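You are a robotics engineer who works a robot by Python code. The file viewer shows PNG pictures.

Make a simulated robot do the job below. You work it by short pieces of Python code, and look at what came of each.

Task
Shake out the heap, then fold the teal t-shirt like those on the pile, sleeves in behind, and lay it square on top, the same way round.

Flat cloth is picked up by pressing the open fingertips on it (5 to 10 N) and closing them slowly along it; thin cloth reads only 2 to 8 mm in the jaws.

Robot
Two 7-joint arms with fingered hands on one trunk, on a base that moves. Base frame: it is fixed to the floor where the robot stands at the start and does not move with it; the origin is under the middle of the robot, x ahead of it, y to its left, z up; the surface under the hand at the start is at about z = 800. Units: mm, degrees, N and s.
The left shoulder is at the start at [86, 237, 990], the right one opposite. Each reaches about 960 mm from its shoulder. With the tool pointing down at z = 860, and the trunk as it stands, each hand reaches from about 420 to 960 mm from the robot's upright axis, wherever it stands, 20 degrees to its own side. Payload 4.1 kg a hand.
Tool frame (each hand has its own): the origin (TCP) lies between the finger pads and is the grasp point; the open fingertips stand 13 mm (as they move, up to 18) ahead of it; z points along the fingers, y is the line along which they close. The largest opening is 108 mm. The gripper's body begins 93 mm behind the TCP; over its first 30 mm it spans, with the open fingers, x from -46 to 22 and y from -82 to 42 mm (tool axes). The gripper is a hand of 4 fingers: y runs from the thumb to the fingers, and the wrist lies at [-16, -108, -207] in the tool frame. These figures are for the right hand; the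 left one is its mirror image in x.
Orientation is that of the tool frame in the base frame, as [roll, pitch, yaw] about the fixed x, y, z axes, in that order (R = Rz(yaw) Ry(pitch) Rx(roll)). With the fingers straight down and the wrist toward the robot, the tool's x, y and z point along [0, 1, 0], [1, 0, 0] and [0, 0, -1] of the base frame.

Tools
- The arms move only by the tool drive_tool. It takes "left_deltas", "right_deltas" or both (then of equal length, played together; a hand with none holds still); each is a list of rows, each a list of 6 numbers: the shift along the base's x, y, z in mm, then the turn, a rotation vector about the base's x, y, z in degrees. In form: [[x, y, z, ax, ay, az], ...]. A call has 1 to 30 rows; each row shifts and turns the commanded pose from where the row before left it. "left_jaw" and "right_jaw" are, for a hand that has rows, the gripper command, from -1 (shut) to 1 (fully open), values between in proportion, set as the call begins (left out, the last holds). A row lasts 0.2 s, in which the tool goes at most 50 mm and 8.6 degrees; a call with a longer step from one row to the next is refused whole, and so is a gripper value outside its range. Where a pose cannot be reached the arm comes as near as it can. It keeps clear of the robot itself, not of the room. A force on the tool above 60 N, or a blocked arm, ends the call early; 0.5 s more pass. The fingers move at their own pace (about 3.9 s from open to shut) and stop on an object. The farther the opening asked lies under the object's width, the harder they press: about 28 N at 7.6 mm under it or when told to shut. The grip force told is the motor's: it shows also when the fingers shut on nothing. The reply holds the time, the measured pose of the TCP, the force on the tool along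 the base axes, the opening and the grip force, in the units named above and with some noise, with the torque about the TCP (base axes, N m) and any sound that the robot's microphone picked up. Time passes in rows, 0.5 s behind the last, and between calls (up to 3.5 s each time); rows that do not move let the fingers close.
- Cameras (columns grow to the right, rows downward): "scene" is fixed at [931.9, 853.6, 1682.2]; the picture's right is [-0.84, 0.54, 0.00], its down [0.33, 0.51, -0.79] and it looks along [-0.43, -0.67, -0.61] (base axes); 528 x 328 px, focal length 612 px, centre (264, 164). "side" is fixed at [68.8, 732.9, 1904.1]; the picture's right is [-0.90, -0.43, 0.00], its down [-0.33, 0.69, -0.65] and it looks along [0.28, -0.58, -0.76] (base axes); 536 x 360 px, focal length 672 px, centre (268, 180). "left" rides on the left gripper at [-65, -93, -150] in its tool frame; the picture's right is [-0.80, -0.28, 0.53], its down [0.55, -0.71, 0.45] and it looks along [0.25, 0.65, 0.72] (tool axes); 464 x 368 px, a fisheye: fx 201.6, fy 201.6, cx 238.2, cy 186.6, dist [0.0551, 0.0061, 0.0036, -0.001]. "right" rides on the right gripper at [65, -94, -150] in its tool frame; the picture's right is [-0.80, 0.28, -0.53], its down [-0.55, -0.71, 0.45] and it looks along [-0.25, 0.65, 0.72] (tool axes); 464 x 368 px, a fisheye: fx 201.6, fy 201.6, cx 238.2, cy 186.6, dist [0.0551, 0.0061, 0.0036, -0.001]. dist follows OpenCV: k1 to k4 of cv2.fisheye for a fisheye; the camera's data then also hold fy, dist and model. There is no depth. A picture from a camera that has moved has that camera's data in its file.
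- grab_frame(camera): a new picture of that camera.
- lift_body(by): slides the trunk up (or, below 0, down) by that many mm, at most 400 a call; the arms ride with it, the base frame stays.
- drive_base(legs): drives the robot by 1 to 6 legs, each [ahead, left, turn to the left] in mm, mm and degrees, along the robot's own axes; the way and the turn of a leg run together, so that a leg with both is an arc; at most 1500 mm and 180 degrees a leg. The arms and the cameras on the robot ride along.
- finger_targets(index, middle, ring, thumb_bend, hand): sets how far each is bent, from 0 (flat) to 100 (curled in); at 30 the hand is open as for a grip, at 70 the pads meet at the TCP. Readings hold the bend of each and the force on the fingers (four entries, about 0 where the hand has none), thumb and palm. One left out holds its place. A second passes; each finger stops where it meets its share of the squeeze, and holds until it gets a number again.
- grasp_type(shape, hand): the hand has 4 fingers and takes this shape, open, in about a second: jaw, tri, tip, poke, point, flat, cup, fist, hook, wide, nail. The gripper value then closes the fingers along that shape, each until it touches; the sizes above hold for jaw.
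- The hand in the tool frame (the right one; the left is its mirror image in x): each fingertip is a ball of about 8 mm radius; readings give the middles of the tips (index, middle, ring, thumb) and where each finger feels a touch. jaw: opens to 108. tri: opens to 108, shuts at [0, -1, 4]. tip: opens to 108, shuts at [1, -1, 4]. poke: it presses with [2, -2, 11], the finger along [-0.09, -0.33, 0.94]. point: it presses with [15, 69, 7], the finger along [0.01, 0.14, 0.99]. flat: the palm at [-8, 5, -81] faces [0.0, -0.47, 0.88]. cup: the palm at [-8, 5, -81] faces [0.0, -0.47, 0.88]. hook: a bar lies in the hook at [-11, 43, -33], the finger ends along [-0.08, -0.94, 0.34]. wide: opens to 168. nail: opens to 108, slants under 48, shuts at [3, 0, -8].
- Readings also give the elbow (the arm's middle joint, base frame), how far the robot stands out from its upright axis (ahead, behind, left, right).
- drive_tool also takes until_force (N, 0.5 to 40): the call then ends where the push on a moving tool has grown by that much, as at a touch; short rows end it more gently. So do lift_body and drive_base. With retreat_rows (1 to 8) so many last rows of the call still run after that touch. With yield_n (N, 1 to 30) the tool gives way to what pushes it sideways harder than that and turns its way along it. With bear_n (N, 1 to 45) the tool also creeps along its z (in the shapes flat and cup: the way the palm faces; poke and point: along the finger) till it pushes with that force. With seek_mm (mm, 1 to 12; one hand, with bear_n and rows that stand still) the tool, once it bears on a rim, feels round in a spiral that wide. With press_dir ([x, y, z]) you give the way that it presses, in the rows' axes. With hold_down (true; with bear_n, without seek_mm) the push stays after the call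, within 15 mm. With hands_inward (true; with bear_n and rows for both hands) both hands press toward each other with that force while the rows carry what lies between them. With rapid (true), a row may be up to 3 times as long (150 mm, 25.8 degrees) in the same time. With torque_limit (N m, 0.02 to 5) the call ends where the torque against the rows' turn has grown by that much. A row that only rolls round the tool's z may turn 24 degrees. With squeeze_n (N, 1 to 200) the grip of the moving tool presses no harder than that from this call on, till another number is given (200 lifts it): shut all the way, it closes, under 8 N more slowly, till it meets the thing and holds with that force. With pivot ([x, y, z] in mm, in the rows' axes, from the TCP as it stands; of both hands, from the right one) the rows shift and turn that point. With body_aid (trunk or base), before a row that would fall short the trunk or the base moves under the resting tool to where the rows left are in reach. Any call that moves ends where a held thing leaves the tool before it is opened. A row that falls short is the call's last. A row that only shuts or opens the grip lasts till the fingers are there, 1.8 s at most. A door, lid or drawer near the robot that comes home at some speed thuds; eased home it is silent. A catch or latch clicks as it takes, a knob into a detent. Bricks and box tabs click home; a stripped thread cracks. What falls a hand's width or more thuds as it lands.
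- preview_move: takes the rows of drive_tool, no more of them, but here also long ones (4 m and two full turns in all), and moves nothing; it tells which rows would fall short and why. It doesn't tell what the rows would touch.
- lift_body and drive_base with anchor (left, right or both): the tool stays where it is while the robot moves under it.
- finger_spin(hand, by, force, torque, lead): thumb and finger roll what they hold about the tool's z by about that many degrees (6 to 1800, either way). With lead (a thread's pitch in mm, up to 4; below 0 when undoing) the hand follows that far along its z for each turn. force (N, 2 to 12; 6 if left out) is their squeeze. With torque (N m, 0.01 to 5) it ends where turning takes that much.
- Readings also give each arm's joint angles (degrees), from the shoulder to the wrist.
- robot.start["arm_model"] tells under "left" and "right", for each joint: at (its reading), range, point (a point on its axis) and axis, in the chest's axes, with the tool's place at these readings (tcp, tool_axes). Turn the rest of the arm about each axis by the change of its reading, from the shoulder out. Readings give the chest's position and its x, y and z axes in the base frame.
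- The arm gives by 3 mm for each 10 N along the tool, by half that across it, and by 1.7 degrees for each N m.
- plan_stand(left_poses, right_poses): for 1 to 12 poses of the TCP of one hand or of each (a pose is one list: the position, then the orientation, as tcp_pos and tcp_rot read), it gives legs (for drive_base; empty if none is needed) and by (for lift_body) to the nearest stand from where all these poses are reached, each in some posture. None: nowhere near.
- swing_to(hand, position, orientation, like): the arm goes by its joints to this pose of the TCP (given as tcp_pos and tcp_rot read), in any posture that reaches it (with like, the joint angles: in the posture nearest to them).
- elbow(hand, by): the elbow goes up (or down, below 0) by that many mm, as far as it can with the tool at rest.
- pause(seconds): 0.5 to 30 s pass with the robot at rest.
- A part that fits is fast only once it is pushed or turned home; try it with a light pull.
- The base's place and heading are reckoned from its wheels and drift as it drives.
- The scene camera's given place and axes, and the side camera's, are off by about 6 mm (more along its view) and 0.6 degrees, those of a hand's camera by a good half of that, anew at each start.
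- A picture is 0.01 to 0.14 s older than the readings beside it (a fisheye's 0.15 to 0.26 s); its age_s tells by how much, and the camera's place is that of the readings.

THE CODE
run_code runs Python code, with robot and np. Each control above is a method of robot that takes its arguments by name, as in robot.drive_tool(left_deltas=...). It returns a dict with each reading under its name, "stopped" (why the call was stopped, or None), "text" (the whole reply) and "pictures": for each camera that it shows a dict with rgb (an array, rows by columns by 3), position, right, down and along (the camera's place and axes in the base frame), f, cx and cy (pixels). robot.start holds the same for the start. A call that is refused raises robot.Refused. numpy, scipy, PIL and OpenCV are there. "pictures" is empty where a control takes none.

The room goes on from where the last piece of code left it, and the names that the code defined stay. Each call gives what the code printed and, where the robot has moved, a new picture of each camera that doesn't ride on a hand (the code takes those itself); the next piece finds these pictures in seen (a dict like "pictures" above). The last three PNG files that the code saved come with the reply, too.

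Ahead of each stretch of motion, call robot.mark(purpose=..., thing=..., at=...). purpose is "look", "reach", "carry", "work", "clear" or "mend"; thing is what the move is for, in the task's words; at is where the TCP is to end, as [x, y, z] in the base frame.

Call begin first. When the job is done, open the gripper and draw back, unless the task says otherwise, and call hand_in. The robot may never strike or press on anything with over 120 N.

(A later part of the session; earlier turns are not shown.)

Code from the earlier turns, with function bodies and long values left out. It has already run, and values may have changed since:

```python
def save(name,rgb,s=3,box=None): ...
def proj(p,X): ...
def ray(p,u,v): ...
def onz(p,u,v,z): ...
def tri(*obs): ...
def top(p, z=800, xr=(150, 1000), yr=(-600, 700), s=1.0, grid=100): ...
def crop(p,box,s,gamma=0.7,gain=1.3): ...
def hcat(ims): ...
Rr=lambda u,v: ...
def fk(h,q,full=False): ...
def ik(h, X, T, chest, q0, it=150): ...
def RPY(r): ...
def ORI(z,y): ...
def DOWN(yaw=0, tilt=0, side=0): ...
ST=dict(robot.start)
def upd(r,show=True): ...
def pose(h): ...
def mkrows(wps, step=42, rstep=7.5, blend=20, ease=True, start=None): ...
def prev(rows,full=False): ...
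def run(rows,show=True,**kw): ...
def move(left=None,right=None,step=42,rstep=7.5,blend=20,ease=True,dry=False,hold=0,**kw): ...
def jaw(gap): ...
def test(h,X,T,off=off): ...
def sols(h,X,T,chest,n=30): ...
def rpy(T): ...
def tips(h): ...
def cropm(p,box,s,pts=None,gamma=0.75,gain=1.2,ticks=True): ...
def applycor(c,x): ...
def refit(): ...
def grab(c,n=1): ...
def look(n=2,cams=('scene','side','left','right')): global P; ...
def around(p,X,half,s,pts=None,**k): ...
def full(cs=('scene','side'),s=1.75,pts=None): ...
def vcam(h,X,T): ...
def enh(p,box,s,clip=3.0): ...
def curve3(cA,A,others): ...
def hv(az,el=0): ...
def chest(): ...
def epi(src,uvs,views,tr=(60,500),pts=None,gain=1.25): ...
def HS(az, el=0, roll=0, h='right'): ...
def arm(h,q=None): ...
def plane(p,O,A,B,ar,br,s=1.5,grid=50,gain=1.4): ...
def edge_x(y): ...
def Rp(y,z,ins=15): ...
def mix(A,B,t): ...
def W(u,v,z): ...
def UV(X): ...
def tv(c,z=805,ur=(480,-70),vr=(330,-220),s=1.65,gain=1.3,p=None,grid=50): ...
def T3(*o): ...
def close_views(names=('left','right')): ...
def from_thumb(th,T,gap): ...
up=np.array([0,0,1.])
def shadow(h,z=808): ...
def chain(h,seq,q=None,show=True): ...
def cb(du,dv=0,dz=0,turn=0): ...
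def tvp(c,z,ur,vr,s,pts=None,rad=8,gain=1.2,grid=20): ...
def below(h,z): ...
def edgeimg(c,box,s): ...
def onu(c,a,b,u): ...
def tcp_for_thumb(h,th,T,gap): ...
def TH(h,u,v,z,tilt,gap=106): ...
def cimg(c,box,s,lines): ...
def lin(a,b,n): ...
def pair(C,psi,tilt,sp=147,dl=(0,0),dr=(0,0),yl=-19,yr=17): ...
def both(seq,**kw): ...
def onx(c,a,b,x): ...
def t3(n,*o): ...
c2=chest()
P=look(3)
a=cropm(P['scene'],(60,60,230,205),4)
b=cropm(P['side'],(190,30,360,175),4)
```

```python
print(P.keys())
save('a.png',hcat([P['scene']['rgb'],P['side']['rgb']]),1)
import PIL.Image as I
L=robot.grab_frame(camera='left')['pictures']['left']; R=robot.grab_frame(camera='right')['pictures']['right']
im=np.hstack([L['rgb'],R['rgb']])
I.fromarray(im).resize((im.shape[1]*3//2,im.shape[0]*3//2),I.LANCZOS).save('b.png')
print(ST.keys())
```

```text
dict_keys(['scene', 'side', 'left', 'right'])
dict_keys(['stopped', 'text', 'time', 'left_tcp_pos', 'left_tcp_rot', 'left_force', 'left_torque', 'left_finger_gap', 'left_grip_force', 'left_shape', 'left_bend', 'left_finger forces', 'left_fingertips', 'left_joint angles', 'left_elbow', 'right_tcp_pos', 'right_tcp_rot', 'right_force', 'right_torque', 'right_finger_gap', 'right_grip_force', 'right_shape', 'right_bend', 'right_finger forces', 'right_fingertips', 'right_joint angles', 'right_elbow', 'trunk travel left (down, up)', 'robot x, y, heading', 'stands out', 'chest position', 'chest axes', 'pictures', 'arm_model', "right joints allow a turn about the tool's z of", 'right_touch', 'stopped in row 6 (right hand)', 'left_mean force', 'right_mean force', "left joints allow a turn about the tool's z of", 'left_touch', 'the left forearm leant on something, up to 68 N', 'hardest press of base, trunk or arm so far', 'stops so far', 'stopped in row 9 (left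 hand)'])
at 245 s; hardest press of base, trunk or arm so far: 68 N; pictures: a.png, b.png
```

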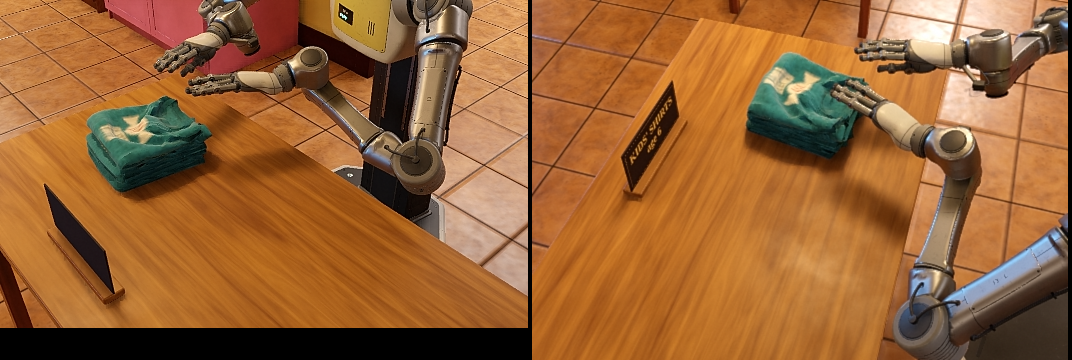

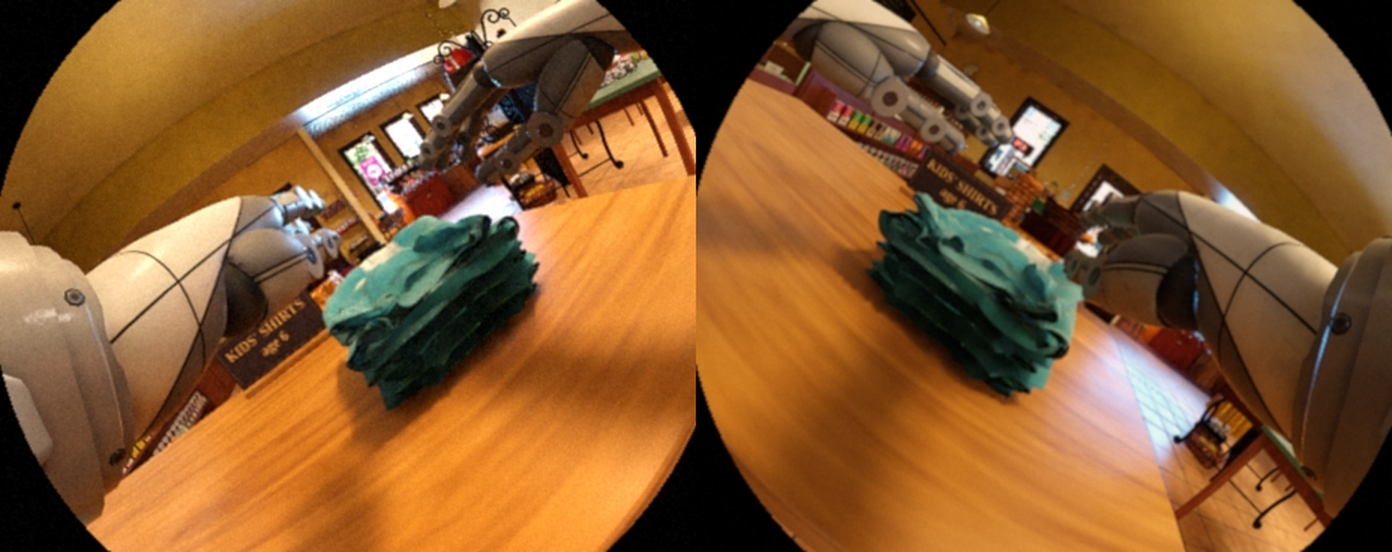

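```python
for h in ('left','right'):
    print(h, ST[h+'_elbow'], ST[h+'_bend'], ST[h+'_joint angles']); print(arm(h)); print(ST[h+'_fingertips'])
print(ST['chest position'], ST['trunk travel left (down, up)'])
def show(pr):
    for h,(X,T) in zip(('left','right'),pr):
        tp=X+np.array(ST[h+'_fingertips'])@T.T
        sx=1 if h=='right' else -1
        print(h,'tips',tp.round().tolist(),'palm',(X+T@np.array([-8*sx,5,-81])).round(),'cam',(X+T@np.array([65*sx,-94,-150])).round())
for C,t,sp in (((440,-308,840),20,110),((440,-308,843),14,110),((520,-310,840),20,118)):
    pr=pair(C,3.6,t,sp=sp); print(C,t); show(pr)
    for h,(X,T) in zip(('left','right'),pr):
        q=chain(h,[(X+up*50,T,chest()),(X,T,chest())],show=False)[-1]
        print('  ',h,q.round().tolist()); print('  ',arm(h,q)[3:].tolist())
a=top(P['scene'],893,(380,680),(-440,-170),3,20) ; b=top(P['side'],893,(380,680),(-440,-170),3,20)
save('t.png',hcat([a,b]),1)
```

```text
left [97.9, 144.0, 874.0] [0.0, 1.0, 0.0, 30.0] [35.8, 40.9, -60.1, 133.9, -17.7, -75.6, 71.0]
[[-140. -137. 1104.]
 [-127.  -65. 1108.]
 [ -65.    5. 1040.]
 [  98.  143.  875.]
 [ 130.   38.  883.]
 [ 165. -162.  998.]
 [ 217. -176.  984.]]
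[[-12.6, 104.2, -26.7], [11.5, 110.9, -16.4], [34.7, 106.1, -25.7], [-13.4, 54.1, -30.1]]
right [72.0, -781.0, 885.0] [5.0, 5.0, 4.0, 73.0] [32.4, 46.5, -54.1, 133.9, -11.2, -64.0, 67.0]
[[-139. -468. 1103.]
 [-127. -541. 1106.]
 [ -73. -619. 1042.]
 [  75. -781.  886.]
 [ 121. -681.  892.]
 [ 185. -485. 1000.]
 [ 235. -465.  986.]]
[[12.8, 99.4, -21.2], [-11.8, 107.4, -13.7], [-34.3, 99.4, -21.0], [13.1, 50.6, -26.7]]
[-206.0, -301.4, 1102.7] [-610.0, 330.0]
(440, -308, 840) 20
left tips [[519.0, -289.0, 901.0], [535.0, -268.0, 893.0], [533.0, -244.0, 900.0], [472.0, -277.0, 887.0]] palm [ 416. -239.  918.] cam [ 285. -279.  949.]
right tips [[520.0, -321.0, 894.0], [538.0, -340.0, 890.0], [536.0, -365.0, 894.0], [475.0, -337.0, 882.0]] palm [ 425. -378.  918.] cam [ 290. -351.  949.]
   left [45.0, 37.0, -59.0, 119.0, 8.0, -75.0, 66.0]
   [[149.0, 109.0, 904.0], [196.0, 9.0, 907.0], [274.0, -192.0, 997.0], [319.0, -204.0, 968.0]]
   right [45.0, 41.0, -58.0, 119.0, 12.0, -67.0, 63.0]
   [[144.0, -735.0, 915.0], [196.0, -638.0, 916.0], [288.0, -439.0, 997.0], [331.0, -423.0, 967.0]]
(440, -308, 843) 14
left tips [[524.0, -290.0, 894.0], [540.0, -270.0, 886.0], [539.0, -245.0, 894.0], [477.0, -278.0, 885.0]] palm [ 424. -241.  923.] cam [ 296. -282.  966.]
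right tips [[524.0, -319.0, 888.0], [542.0, -338.0, 882.0], [541.0, -363.0, 887.0], [479.0, -336.0, 881.0]] palm [ 432. -376.  923.] cam [ 301. -347.  966.]
   left [48.0, 37.0, -58.0, 118.0, 17.0, -78.0, 65.0]
   [[164.0, 103.0, 920.0], [210.0, 3.0, 927.0], [291.0, -196.0, 1018.0], [332.0, -208.0, 983.0]]
   right [49.0, 41.0, -58.0, 118.0, 21.0, -71.0, 61.0]
   [[161.0, -730.0, 935.0], [212.0, -632.0, 938.0], [304.0, -433.0, 1018.0], [344.0, -418.0, 983.0]]
(520, -310, 840) 20
left tips [[599.0, -287.0, 901.0], [614.0, -266.0, 893.0], [613.0, -242.0, 900.0], [552.0, -275.0, 887.0]] palm [ 496. -237.  918.] cam [ 364. -277.  949.]
right tips [[600.0, -327.0, 894.0], [618.0, -346.0, 890.0], [616.0, -371.0, 894.0], [555.0, -343.0, 882.0]] palm [ 505. -384.  918.] cam [ 370. -357.  949.]
   left [51.0, 35.0, -58.0, 104.0, 13.0, -65.0, 63.0]
   [[176.0, 91.0, 928.0], [239.0, 0.0, 925.0], [354.0, -190.0, 997.0], [399.0, -202.0, 968.0]]
   right [51.0, 39.0, -58.0, 104.0, 18.0, -58.0, 59.0]
   [[172.0, -716.0, 939.0], [240.0, -630.0, 933.0], [368.0, -445.0, 997.0], [411.0, -429.0, 967.0]]
at 245 s; hardest press of base, trunk or arm so far: 68 N; pictures: t.png
```

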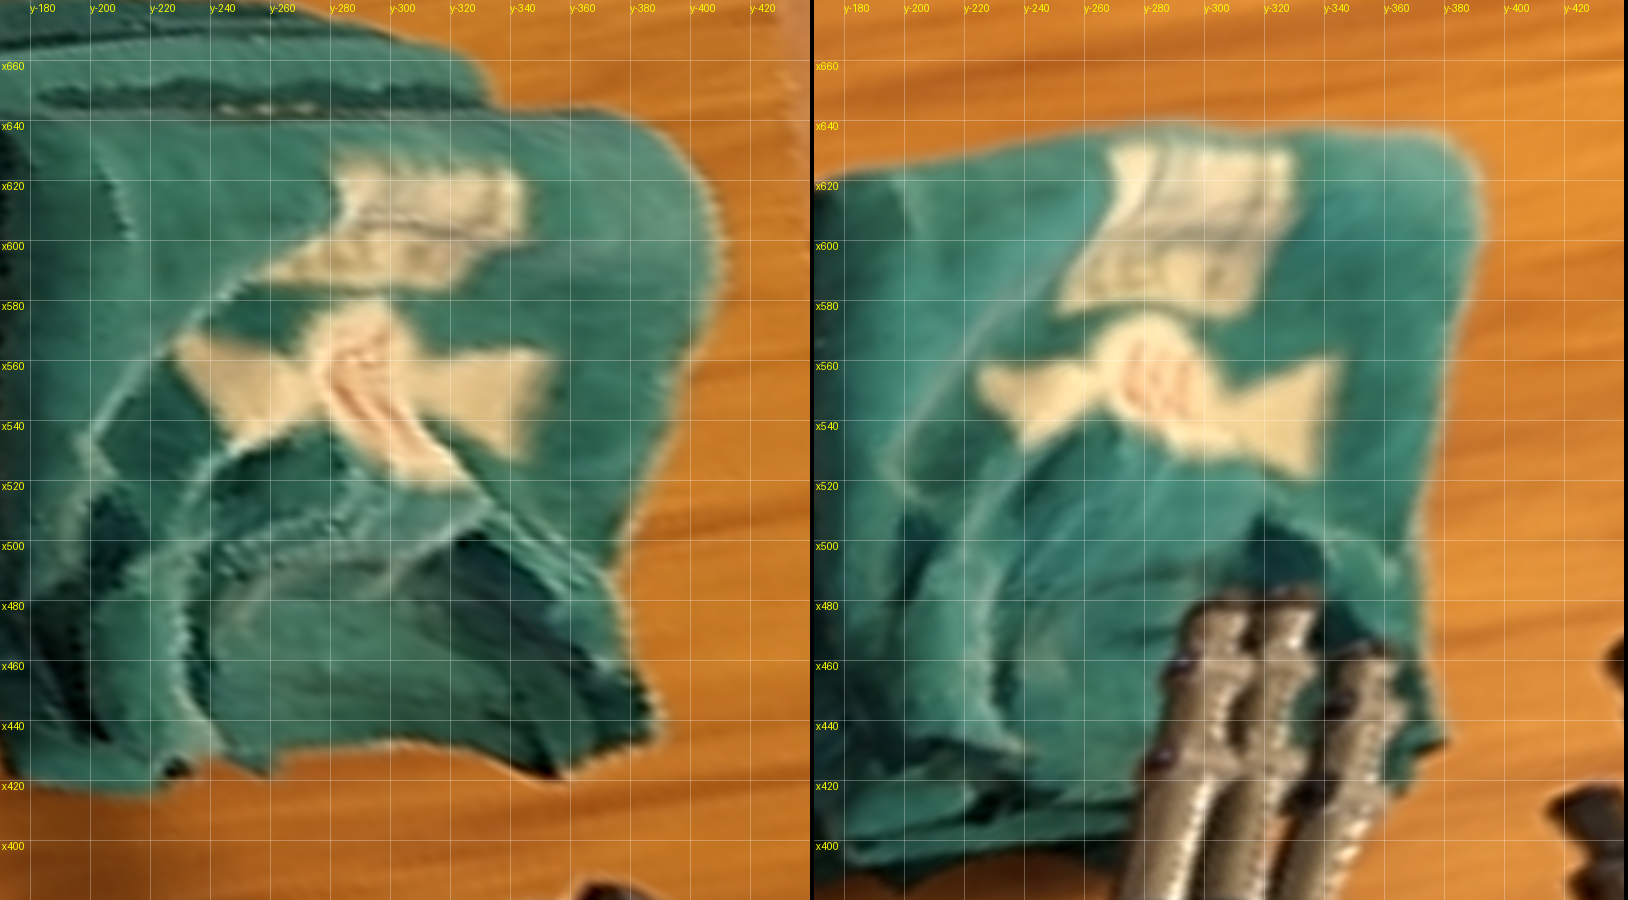

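```python
A=pair((436,-305,876),3.6,17,sp=112)
B=pair((436,-305,830),3.6,17,sp=112)
r=both([A,B],dry=True); print(r['text'][:300])
if 'every row' in r['text']:
    robot.mark(purpose='reach',thing='teal t-shirt on the pile',at=[436,-305,876])
    r=both([A],step=30,rstep=6)
    if not r.get('stopped'):
        robot.mark(purpose='work',thing='teal t-shirt on the pile (pat it flat)',at=[436,-305,836])
        r=both([B],step=8,rstep=3,ease=False,until_force=6)
        print(r['text'][:1500])
P=look(2)
for h in ('left','right'): print(h,pose(h)[0],tips(h).round().tolist(),ST[h+'_force'],ST[h+'_finger forces'])
a=cropm(P['scene'],(60,60,230,205),4)
b=cropm(P['side'],(190,30,360,175),4)
save('now.png',hcat([a,b]),1)
```

```text
6 rows
preview: every row is in reach
left fingertips at the last pose, as now bent (base frame): [[518.0, -287.0, 885.0], [533.0, -266.0, 877.0], [532.0, -241.0, 885.0], [470.0, -275.0, 874.0]]
right fingertips at the last pose, as now bent (base frame): [[518.0, -317.0, 878.0], [537.0, -337.0, 874.0], [536.0, -361.0, 879.0], [472.0, -335.0, 870.0]]
every row is in reach
left fingertips at the last pose, as now bent (base frame): [[518.0, -287.0, 885.0], [533.0, -266.0, 877.0], [532.0, -241.0, 885.0], [470.0, -275.0, 874.0]]
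right fingertips at the last pose, as now bent (base frame): [[518.0, -317.0, 878.0], [537.0, -337.0, 874.0], [536.0, -36
t 247.5 stopped: None
  left [431.9, -249.0, 876.1] [163.0, 0.0, 74.6] F [-0.1, 0.6, 1.0] gap 0.0 grip 0.0 ff [0.1, 0.0, 0.1, 0.0, 0.1, 0.0] q [50.0, 39.0, -57.0, 123.0, 16.0, -81.0, 66.0]
  right [440.2, -361.0, 874.8] [163.1, 0.1, 110.9] F [-0.1, -0.6, 0.0] gap 103.6 grip 0.0 ff [0.0, 0.0, 0.0, 0.0, 0.0, 0.0] q [50.0, 42.0, -57.0, 122.0, 20.0, -73.0, 62.0]
  > left joints allow a turn about the tool's z of: [250.0, -50.0]
  > right joints allow a turn about the tool's z of: [40.0, -240.0]
  > hardest press of base, trunk or arm so far: 68 N
  > stops so far: 1
t 249.9 stopped: None
  left [432.4, -249.0, 830.3] [162.9, 0.0, 74.6] F [1.8, -0.4, 0.8] gap 0.0 grip 0.0 ff [0.0, 0.1, 0.1, 0.1, 0.0, 0.0] q [46.0, 38.0, -59.0, 120.0, 10.0, -76.0, 66.0]
  right [439.2, -360.7, 829.8] [163.1, 0.1, 110.4] F [0.3, -1.6, -0.1] gap 103.6 grip 0.1 ff [0.0, 0.0, 0.0, 0.1, 0.0, 0.0] q [46.0, 40.0, -58.0, 119.0, 14.0, -70.0, 62.0]
  > left joints allow a turn about the tool's z of: [260.0, -40.0]
  > right joints allow a turn about the tool's z of: [40.0, -250.0]
  > hardest press of base, trunk or arm so far: 68 N
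  > stops so far: 1
time: 249.9
left_tcp_pos: [432.4, -249.0, 830.3]
left_tcp_rot: [162.9, 0.0, 74.6]
left_force: [1.8, -0.4, 0.8]
left_torque: [0.07, 0.0, -0.1]
left_finger_gap: 0.0
left_grip_force: 0.0
left_shape: flat
left_bend: [0.0, 1.0, 0.0, 30.0]
left_finger forces: [0.0, 0.1, 0.1, 0.1, 0.0, 0.0]
left_fingertips: [[-12.6, 104.2, -26.7], [10.3, 111.0, -16.4], [34.7, 106.1, -25.7], [-13.4, 54.1, -30.1]]
left_joint angles: [45.5, 37.7, -59.1, 119.5, 10.4, -76.4, 66.1]
left_elbow: [151.0, 112.0, 906.0]
right_tcp_pos: [439.2, -360.7, 829.8]
right_tcp_rot: [163.1, 0.1, 110.4]
right_force: [0.3, -1.6, -0.1]
right_torque: [0.15, -0.16, 0.21]
right_finger_gap: 103.6
right_grip_force: 0.1
right_shape: flat
right_bend: [1.0, 0.0, 0.0, 70.0]
right_finger forces: [0.0, 0.0, 0.0, 0.1, 0.0, 0.0]
right_fingertips: [[13.8, 103.2, -27.2], [-12.2, 115.2, -21.3], [-36.0, 106.4, -26.1], [13.9, 54.5, -31.3]]
right_joint angles: [45.8, 40.2, -58.4, 118.7, 14.3, -70.0, 61.9]
right_elbow: [147.0, -730.0, 916.0]
left joints allow a turn about the tool's z of: [260.0, -40.0]
right joints allow a turn about the tool's z of: [40.0, -250.0]
trunk travel left (down, up): [-610.0, 330.0]
robot x, y, heading: [-207.9, -300.9, 0.1]
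stands out: [760.0, 290.0, 490.0, 500.0]
chest position: [-205.2, -301.2, 1102.9]
chest axes: [[1.0, -0.0021, -0.004], [0.0021, 1.0, 0.0001], [0.004, -0.0001, 1.0]]
hardest press of base, trunk or arm so far: 68 N
stops so far: 1
left [ 432.4 -249.   830.3] [[518.0, -286.0, 886.0], [533.0, -266.0, 879.0], [532.0, -240.0, 886.0], [470.0, -273.0, 875.0]] [1.8, -0.4, 0.8] [0.0, 0.1, 0.1, 0.1, 0.0, 0.0]
right [ 439.2 -360.7  829.8] [[519.0, -316.0, 886.0], [541.0, -336.0, 884.0], [540.0, -362.0, 886.0], [475.0, -333.0, 876.0]] [0.3, -1.6, -0.1] [0.0, 0.0, 0.0, 0.1, 0.0, 0.0]
at 250 s; hardest press of base, trunk or arm so far: 68 N; pictures: scene, side, now.png
```

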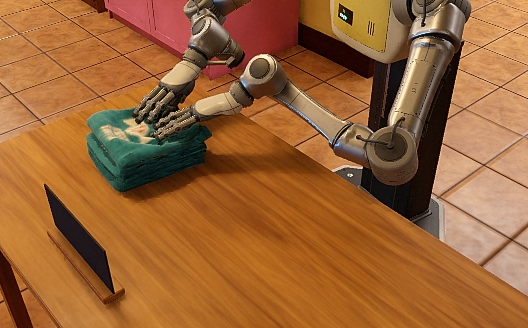

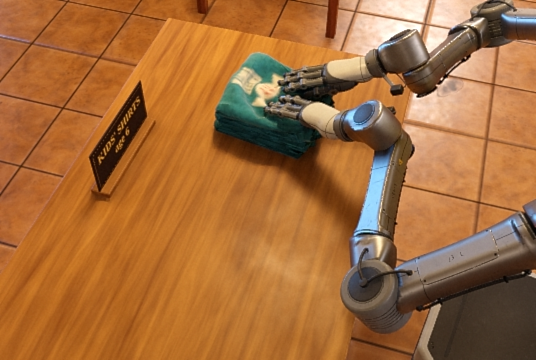

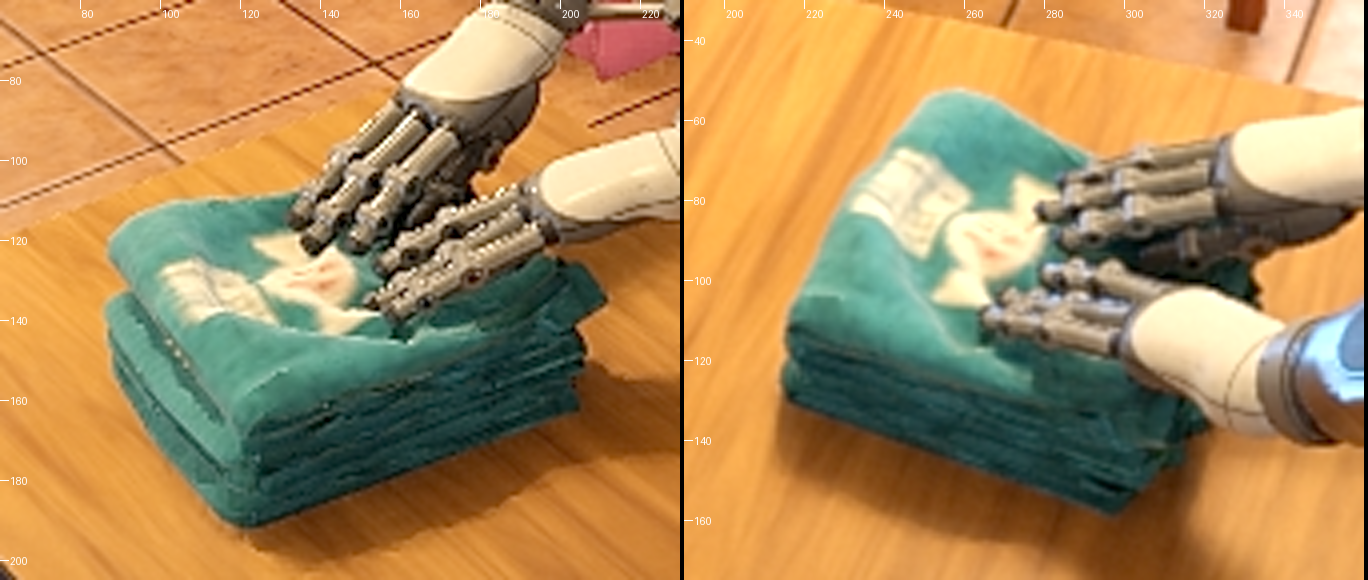

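```python
robot.mark(purpose='clear',thing='teal t-shirt on the pile',at=[436,-305,885])
r=both([pair((436,-305,885),3.6,17,sp=112)],step=18,rstep=3)
P=look(3)
a=cropm(P['scene'],(60,60,230,205),4)
b=cropm(P['side'],(190,30,360,175),4)
save('now.png',hcat([a,b]),1)
L=P['left']; R=P['right']
im=np.hstack([L['rgb'],R['rgb']])
I.fromarray(im).resize((im.shape[1]*3//2,im.shape[0]*3//2),I.LANCZOS).save('b.png')
```

```text
t 251.6 stopped: None
  left [432.5, -248.9, 884.8] [163.0, 0.0, 74.5] F [1.9, 0.8, -0.2] gap 0.0 grip 0.0 ff [0.0, 0.0, 0.0, 0.0, 0.0, 0.0] q [51.0, 39.0, -56.0, 123.0, 17.0, -82.0, 66.0]
  right [440.0, -361.0, 885.0] [162.8, -0.3, 110.3] F [-0.3, 0.0, -1.2] gap 103.6 grip 0.1 ff [0.0, 0.0, 0.1, 0.1, 0.0, 0.0] q [51.0, 42.0, -56.0, 122.0, 21.0, -74.0, 62.0]
  > left joints allow a turn about the tool's z of: [250.0, -40.0]
  > right joints allow a turn about the tool's z of: [40.0, -240.0]
  > hardest press of base, trunk or arm so far: 68 N
  > stops so far: 1
at 252 s; hardest press of base, trunk or arm so far: 68 N; pictures: scene, side, now.png, b.png
```

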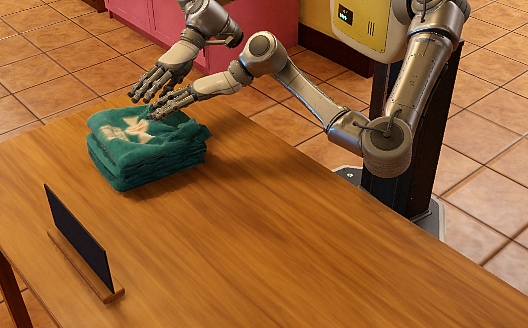

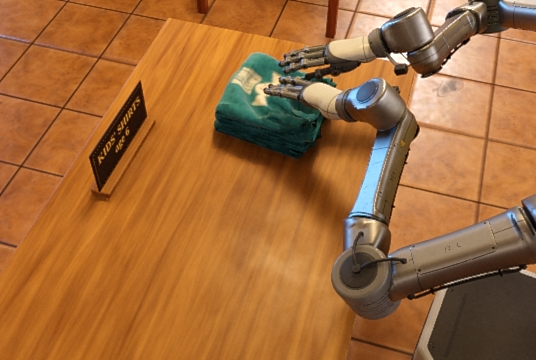

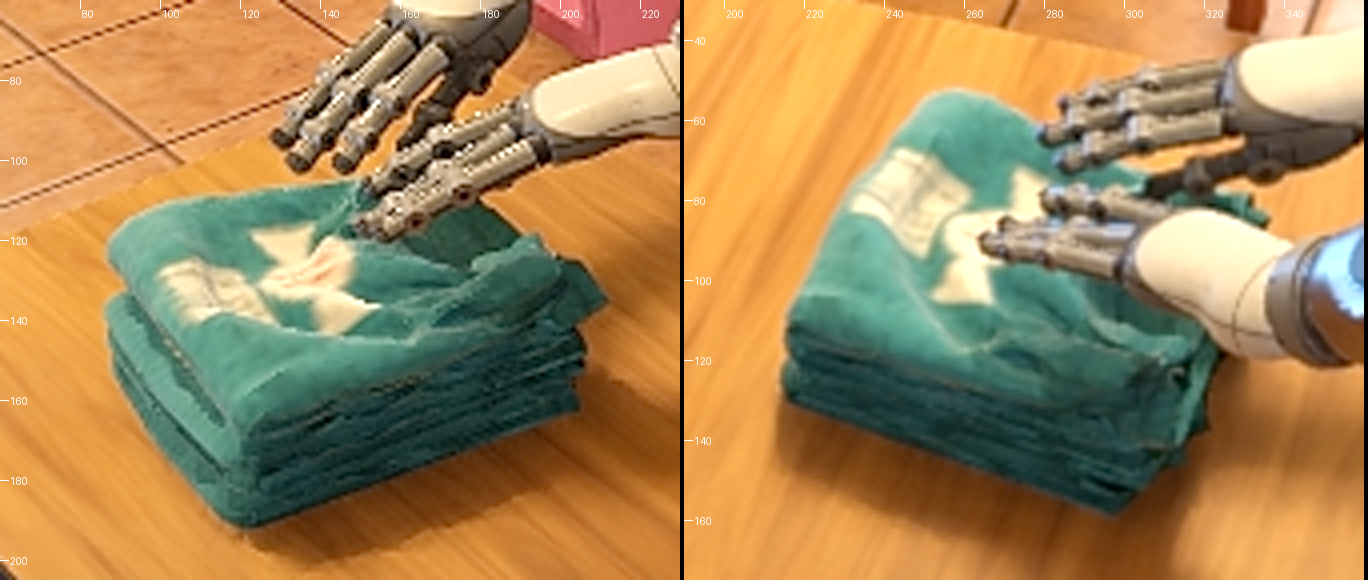

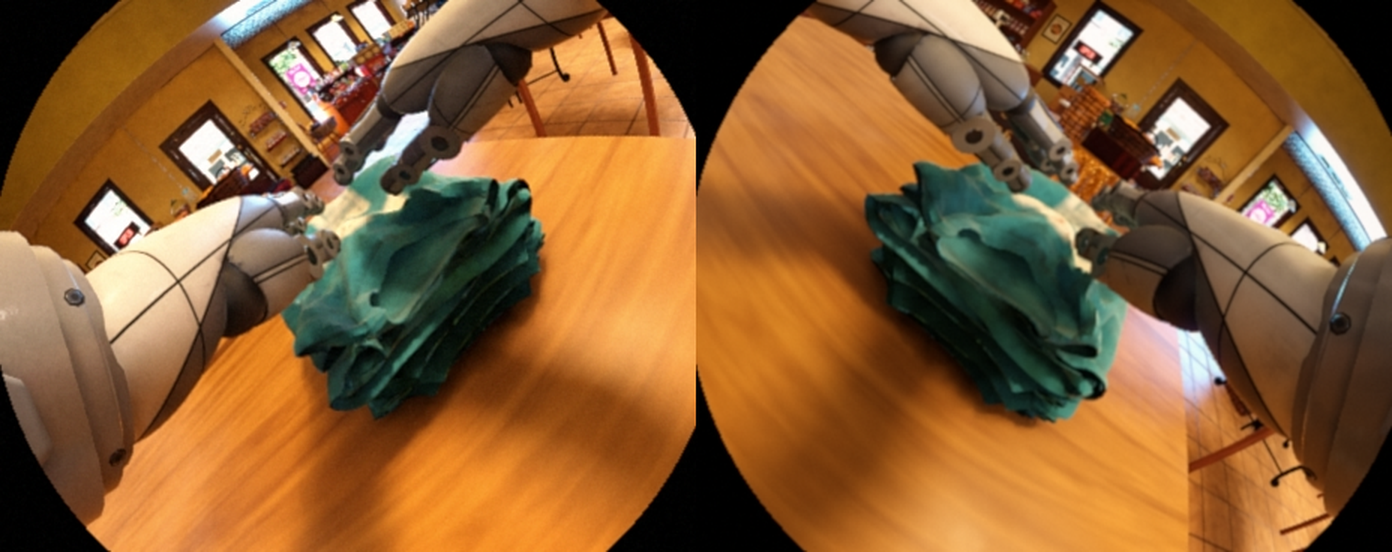

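```python
A=pair((522,-311,872),3.6,17,sp=124)
B=pair((522,-311,828),3.6,17,sp=124)
r=both([A,B],dry=True)
if 'every row' in r['text']:
    robot.mark(purpose='reach',thing='fold of the teal t-shirt',at=[522,-311,872])
    r=both([A],step=30,rstep=6)
    if not r.get('stopped'):
        robot.mark(purpose='work',thing='fold of the teal t-shirt (pat it flat)',at=[522,-311,828])
        r=both([B],step=8,rstep=3,ease=False,until_force=6)
P=look(2)
for h in ('left','right'): print(h,pose(h)[0],tips(h).round().tolist(),ST[h+'_force'],ST[h+'_finger forces'])
a=cropm(P['scene'],(60,60,230,205),4)
b=cropm(P['side'],(190,30,360,175),4)
save('now.png',hcat([a,b]),1)
```

```text
5 rows
preview: every row is in reach
left fingertips at the last pose, as now bent (base frame): [[604.0, -287.0, 882.0], [618.0, -266.0, 872.0], [618.0, -241.0, 883.0], [556.0, -274.0, 872.0]]
right fingertips at the last pose, as now bent (base frame): [[606.0, -328.0, 885.0], [627.0, -347.0, 882.0], [626.0, -373.0, 884.0], [559.0, -345.0, 873.0]]
t 253.2 stopped: None
  left [518.0, -248.8, 871.5] [163.3, -0.1, 74.5] F [0.7, -0.8, 0.3] gap 0.0 grip 0.2 ff [0.1, 0.1, 0.1, 0.0, 0.1, 0.0] q [54.0, 36.0, -55.0, 106.0, 20.0, -71.0, 60.0]
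  right [525.8, -372.6, 872.3] [162.8, 0.2, 110.8] F [-1.2, -0.6, -0.2] gap 103.6 grip 0.1 ff [0.0, 0.0, 0.0, 0.0, 0.0, 0.0] q [55.0, 40.0, -56.0, 106.0, 25.0, -62.0, 55.0]
  > left joints allow a turn about the tool's z of: [220.0, -50.0]
  > right joints allow a turn about the tool's z of: [50.0, -210.0]
  > hardest press of base, trunk or arm so far: 68 N
  > stops so far: 1
t 255.5 stopped: None
  left [518.3, -250.2, 828.7] [163.1, -0.1, 74.5] F [2.1, -0.6, 0.9] gap 0.0 grip 0.0 ff [0.1, 0.0, 0.1, 0.0, 0.0, 0.0] q [51.0, 35.0, -58.0, 104.0, 16.0, -66.0, 61.0]
  right [525.9, -373.8, 827.8] [163.0, -0.3, 110.9] F [0.8, -1.3, 0.1] gap 103.6 grip 0.1 ff [0.0, 0.1, 0.1, 0.1, 0.0, 0.0] q [51.0, 39.0, -57.0, 103.0, 22.0, -59.0, 55.0]
  > left joints allow a turn about the tool's z of: [220.0, -50.0]
  > right joints allow a turn about the tool's z of: [50.0, -50.0]
  > hardest press of base, trunk or arm so far: 68 N
  > stops so far: 1
left [ 518.3 -250.2  828.7] [[604.0, -287.0, 885.0], [617.0, -266.0, 873.0], [618.0, -242.0, 884.0], [556.0, -275.0, 873.0]] [2.1, -0.6, 0.9] [0.1, 0.0, 0.1, 0.0, 0.0, 0.0]
right [ 525.9 -373.8  827.8] [[606.0, -329.0, 884.0], [627.0, -348.0, 882.0], [627.0, -374.0, 884.0], [561.0, -345.0, 873.0]] [0.8, -1.3, 0.1] [0.0, 0.1, 0.1, 0.1, 0.0, 0.0]
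at 256 s; hardest press of base, trunk or arm so far: 68 N; pictures: scene, side, now.png
```

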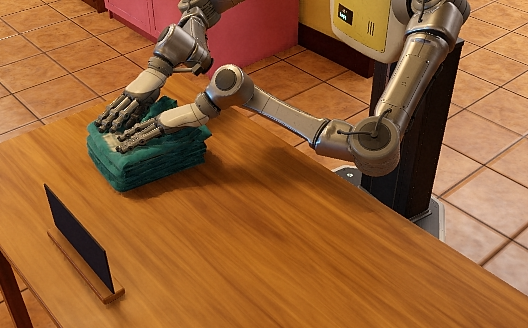

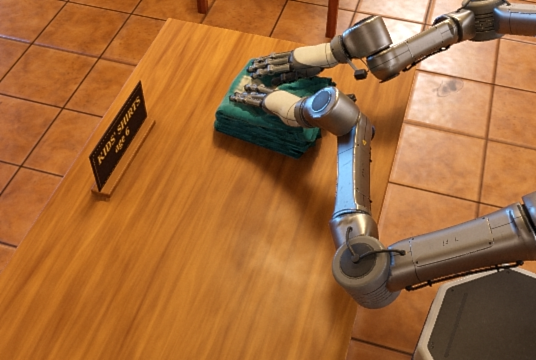

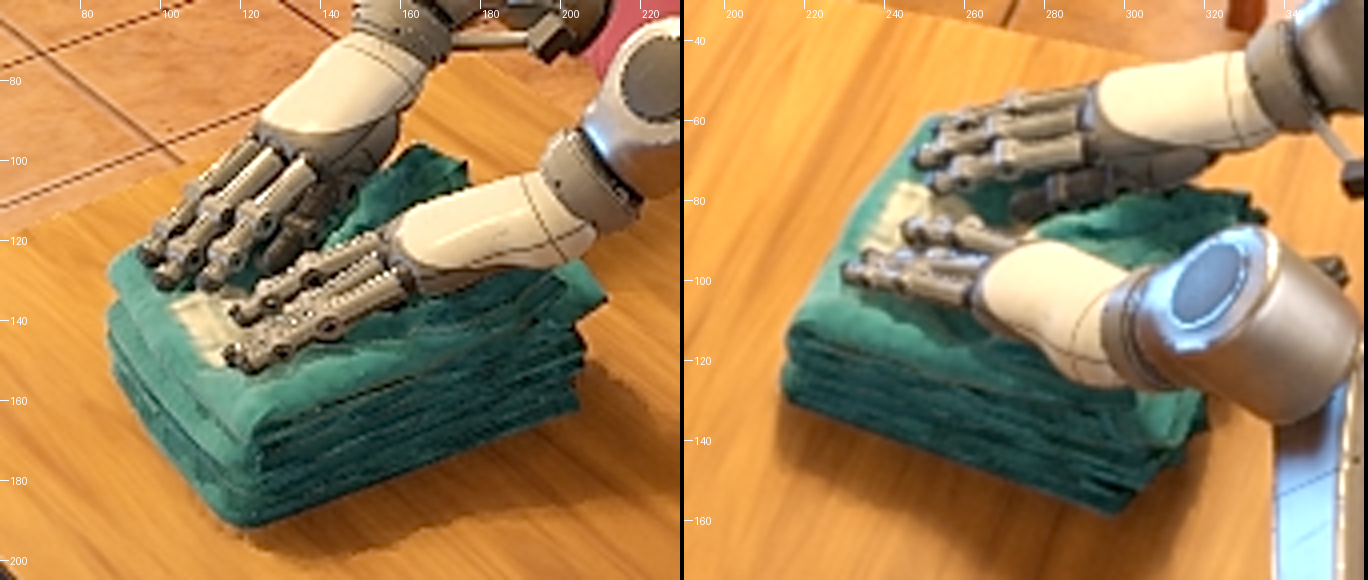

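```python
A=pair((522,-311,905),3.6,17,sp=124)
B=pair((400,-305,1040),2,27,sp=300,yl=-12,yr=12)
r=both([A,B],dry=True)
for h,(X,T) in zip(('left','right'),B):
    q=chain(h,[(A[0 if h=='left' else 1][0],A[0 if h=='left' else 1][1],chest()),(X,T,chest())],show=False)[-1]
    print(h,q.round().tolist(),arm(h,q)[3:].tolist())
if 'every row' in r['text']:
    robot.mark(purpose='clear',thing='teal t-shirt on the pile',at=[400,-305,1040])
    r=both([A,B],step=32,rstep=6,left_jaw=1,right_jaw=1)
P=look(3)
for h in ('left','right'): print(h,pose(h)[0],ST[h+'_shape'],ST[h+'_finger_gap'],ST[h+'_bend'])
a=cropm(P['scene'],(60,60,230,205),4)
b=cropm(P['side'],(190,30,360,175),4)
save('now.png',hcat([a,b]),1)
L=P['left']; R=P['right']
im=np.hstack([L['rgb'],R['rgb']])
I.fromarray(im).resize((im.shape[1]*3//2,im.shape[0]*3//2),I.LANCZOS).save('b.png')
a=top(P['scene'],885,(380,680),(-440,-170),3,20) ; b=top(P['side'],885,(380,680),(-440,-170),3,20)
save('t.png',hcat([a,b]),1)
```

```text
8 rows
preview: every row is in reach
left fingertips at the last pose, as now bent (base frame): [[472.0, -182.0, 1110.0], [486.0, -160.0, 1100.0], [482.0, -135.0, 1111.0], [426.0, -175.0, 1091.0]]
right fingertips at the last pose, as now bent (base frame): [[480.0, -423.0, 1111.0], [498.0, -444.0, 1111.0], [493.0, -470.0, 1111.0], [435.0, -433.0, 1091.0]]
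left [54.0, 54.0, -42.0, 140.0, 25.0, -90.0, 69.0] [[150.0, 187.0, 1013.0], [181.0, 87.0, 1047.0], [210.0, -106.0, 1175.0], [259.0, -115.0, 1151.0]]
right [53.0, 58.0, -42.0, 138.0, 29.0, -82.0, 67.0] [[137.0, -812.0, 1028.0], [176.0, -713.0, 1057.0], [224.0, -517.0, 1175.0], [272.0, -505.0, 1151.0]]
t 258.8 stopped: None
  left [394.7, -154.6, 1039.6] [153.0, 0.3, 80.3] F [2.5, -0.5, 0.0] gap 0.0 grip 0.0 ff [0.0, 0.1, 0.0, 0.0, 0.1, 0.1] q [54.0, 54.0, -42.0, 141.0, 25.0, -91.0, 69.0]
  right [404.3, -454.8, 1039.9] [153.2, 0.1, 103.8] F [-0.1, -0.6, -2.3] gap 103.6 grip 0.0 ff [0.1, 0.0, 0.0, 0.0, 0.0, 0.0] q [54.0, 58.0, -42.0, 139.0, 29.0, -82.0, 67.0]
  > left joints allow a turn about the tool's z of: [260.0, -30.0]
  > right joints allow a turn about the tool's z of: [80.0, -250.0]
  > hardest press of base, trunk or arm so far: 68 N
  > stops so far: 1
left [ 394.7 -154.6 1039.6] flat 0.0 [0.0, 1.0, 0.0, 30.0]
right [ 404.3 -454.8 1039.9] flat 103.6 [1.0, 0.0, 0.0, 30.0]
at 259 s; hardest press of base, trunk or arm so far: 68 N; pictures: scene, side, now.png, b.png, t.png
```

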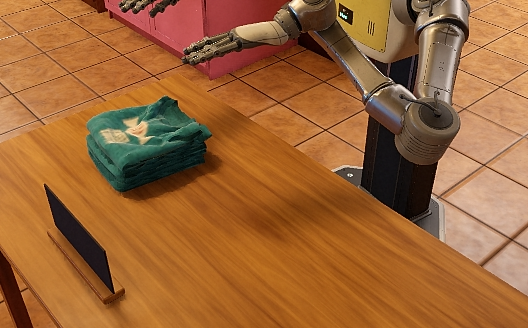

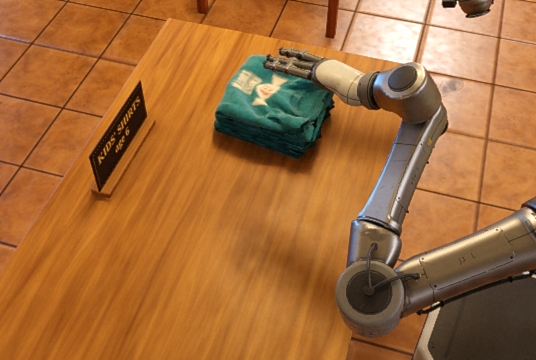

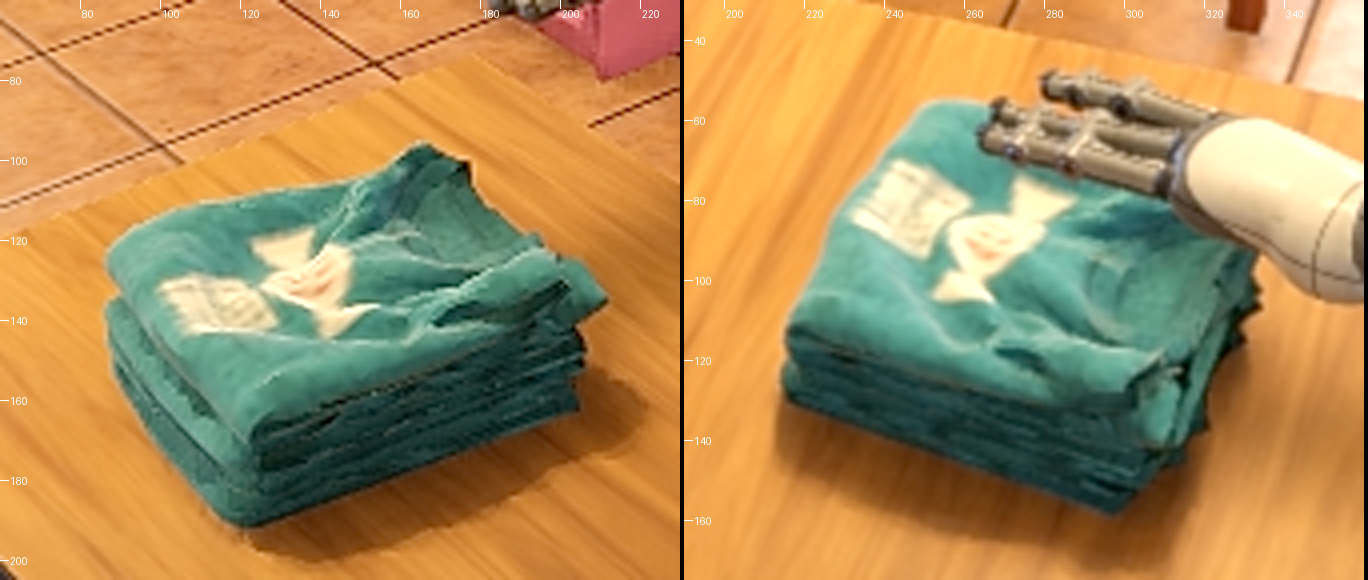

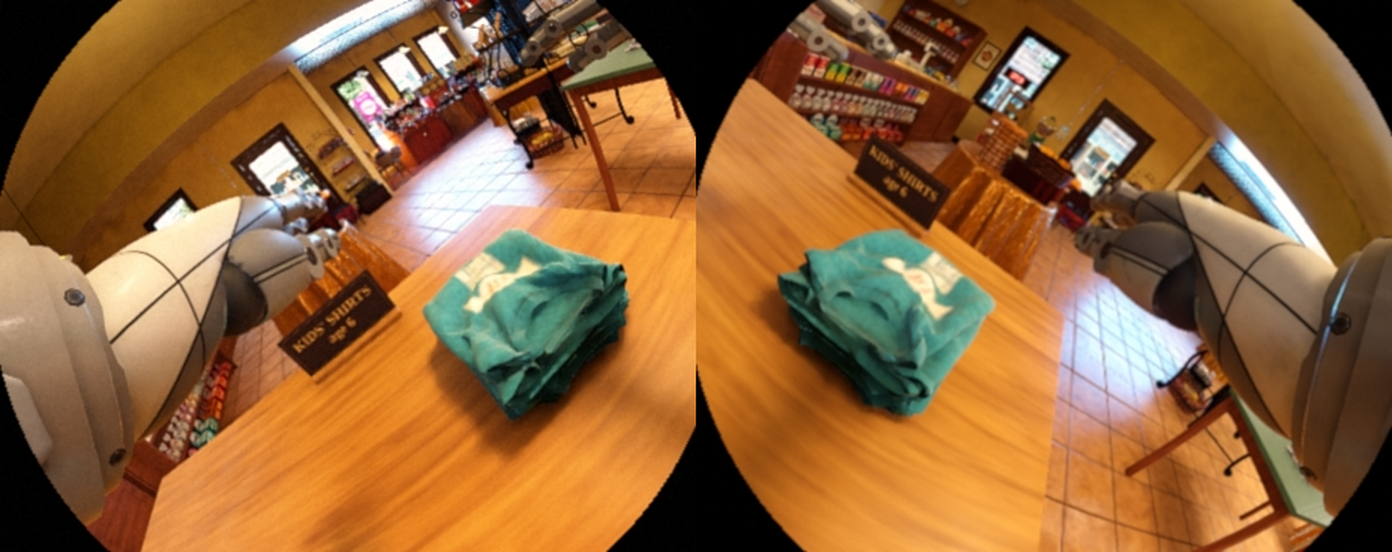

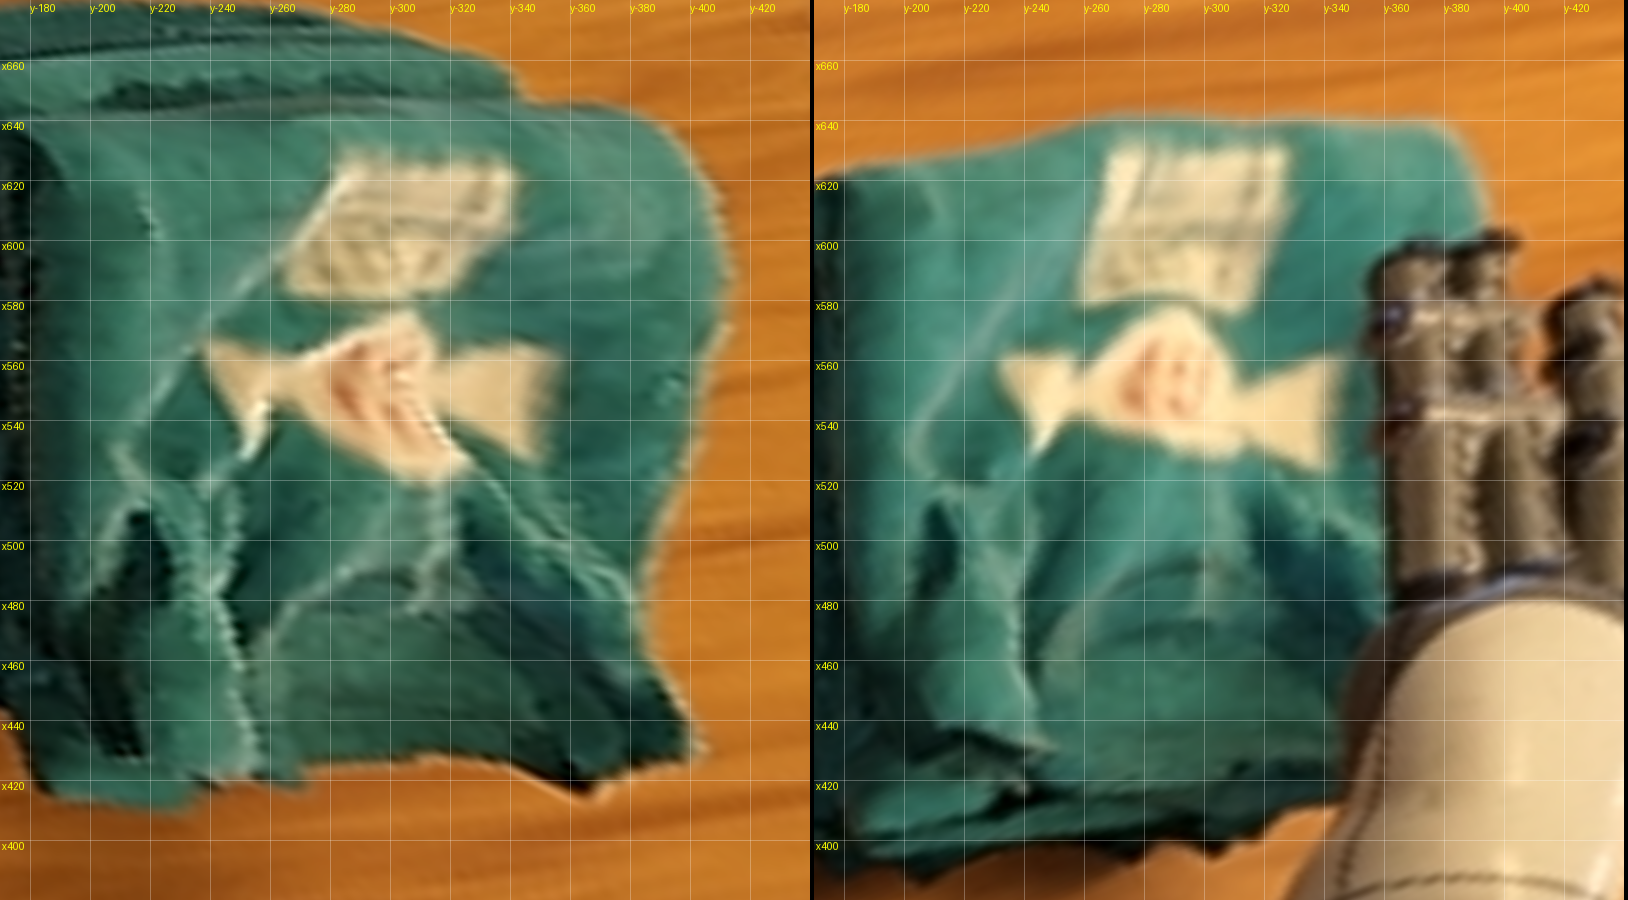

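```python
robot.mark(purpose='clear',thing='teal t-shirt on the pile',at=[400,-305,1040])
for h in ('left','right'):
    r=robot.grasp_type(shape='jaw',hand=h); upd(r,False)
for h in ('left','right'): print(h,pose(h)[0],ST[h+'_shape'],ST[h+'_finger_gap'],tips(h).round().tolist())
P=look(3)
a=cropm(P['scene'],(60,60,230,205),4)
b=cropm(P['side'],(190,30,360,175),4)
save('now.png',hcat([a,b]),1)
S0=robot.start['pictures']
a=cropm(S0['scene'],(60,60,230,205),4)
b=cropm(S0['side'],(190,30,360,175),4)
save('start.png',hcat([a,b]),1)
save('full0.png',hcat([S0['scene']['rgb'],S0['side']['rgb']]),1)
```

```text
left [ 394.7 -154.6 1039.6] jaw 105.2 [[450.0, -173.0, 1065.0], [453.0, -155.0, 1064.0], [453.0, -136.0, 1067.0], [343.0, -138.0, 1010.0]]
right [ 404.2 -454.8 1039.9] jaw 108.0 [[458.0, -433.0, 1066.0], [463.0, -451.0, 1065.0], [469.0, -468.0, 1073.0], [357.0, -473.0, 1012.0]]
at 261 s; hardest press of base, trunk or arm so far: 68 N; pictures: scene, side, now.png, start.png, full0.png
```

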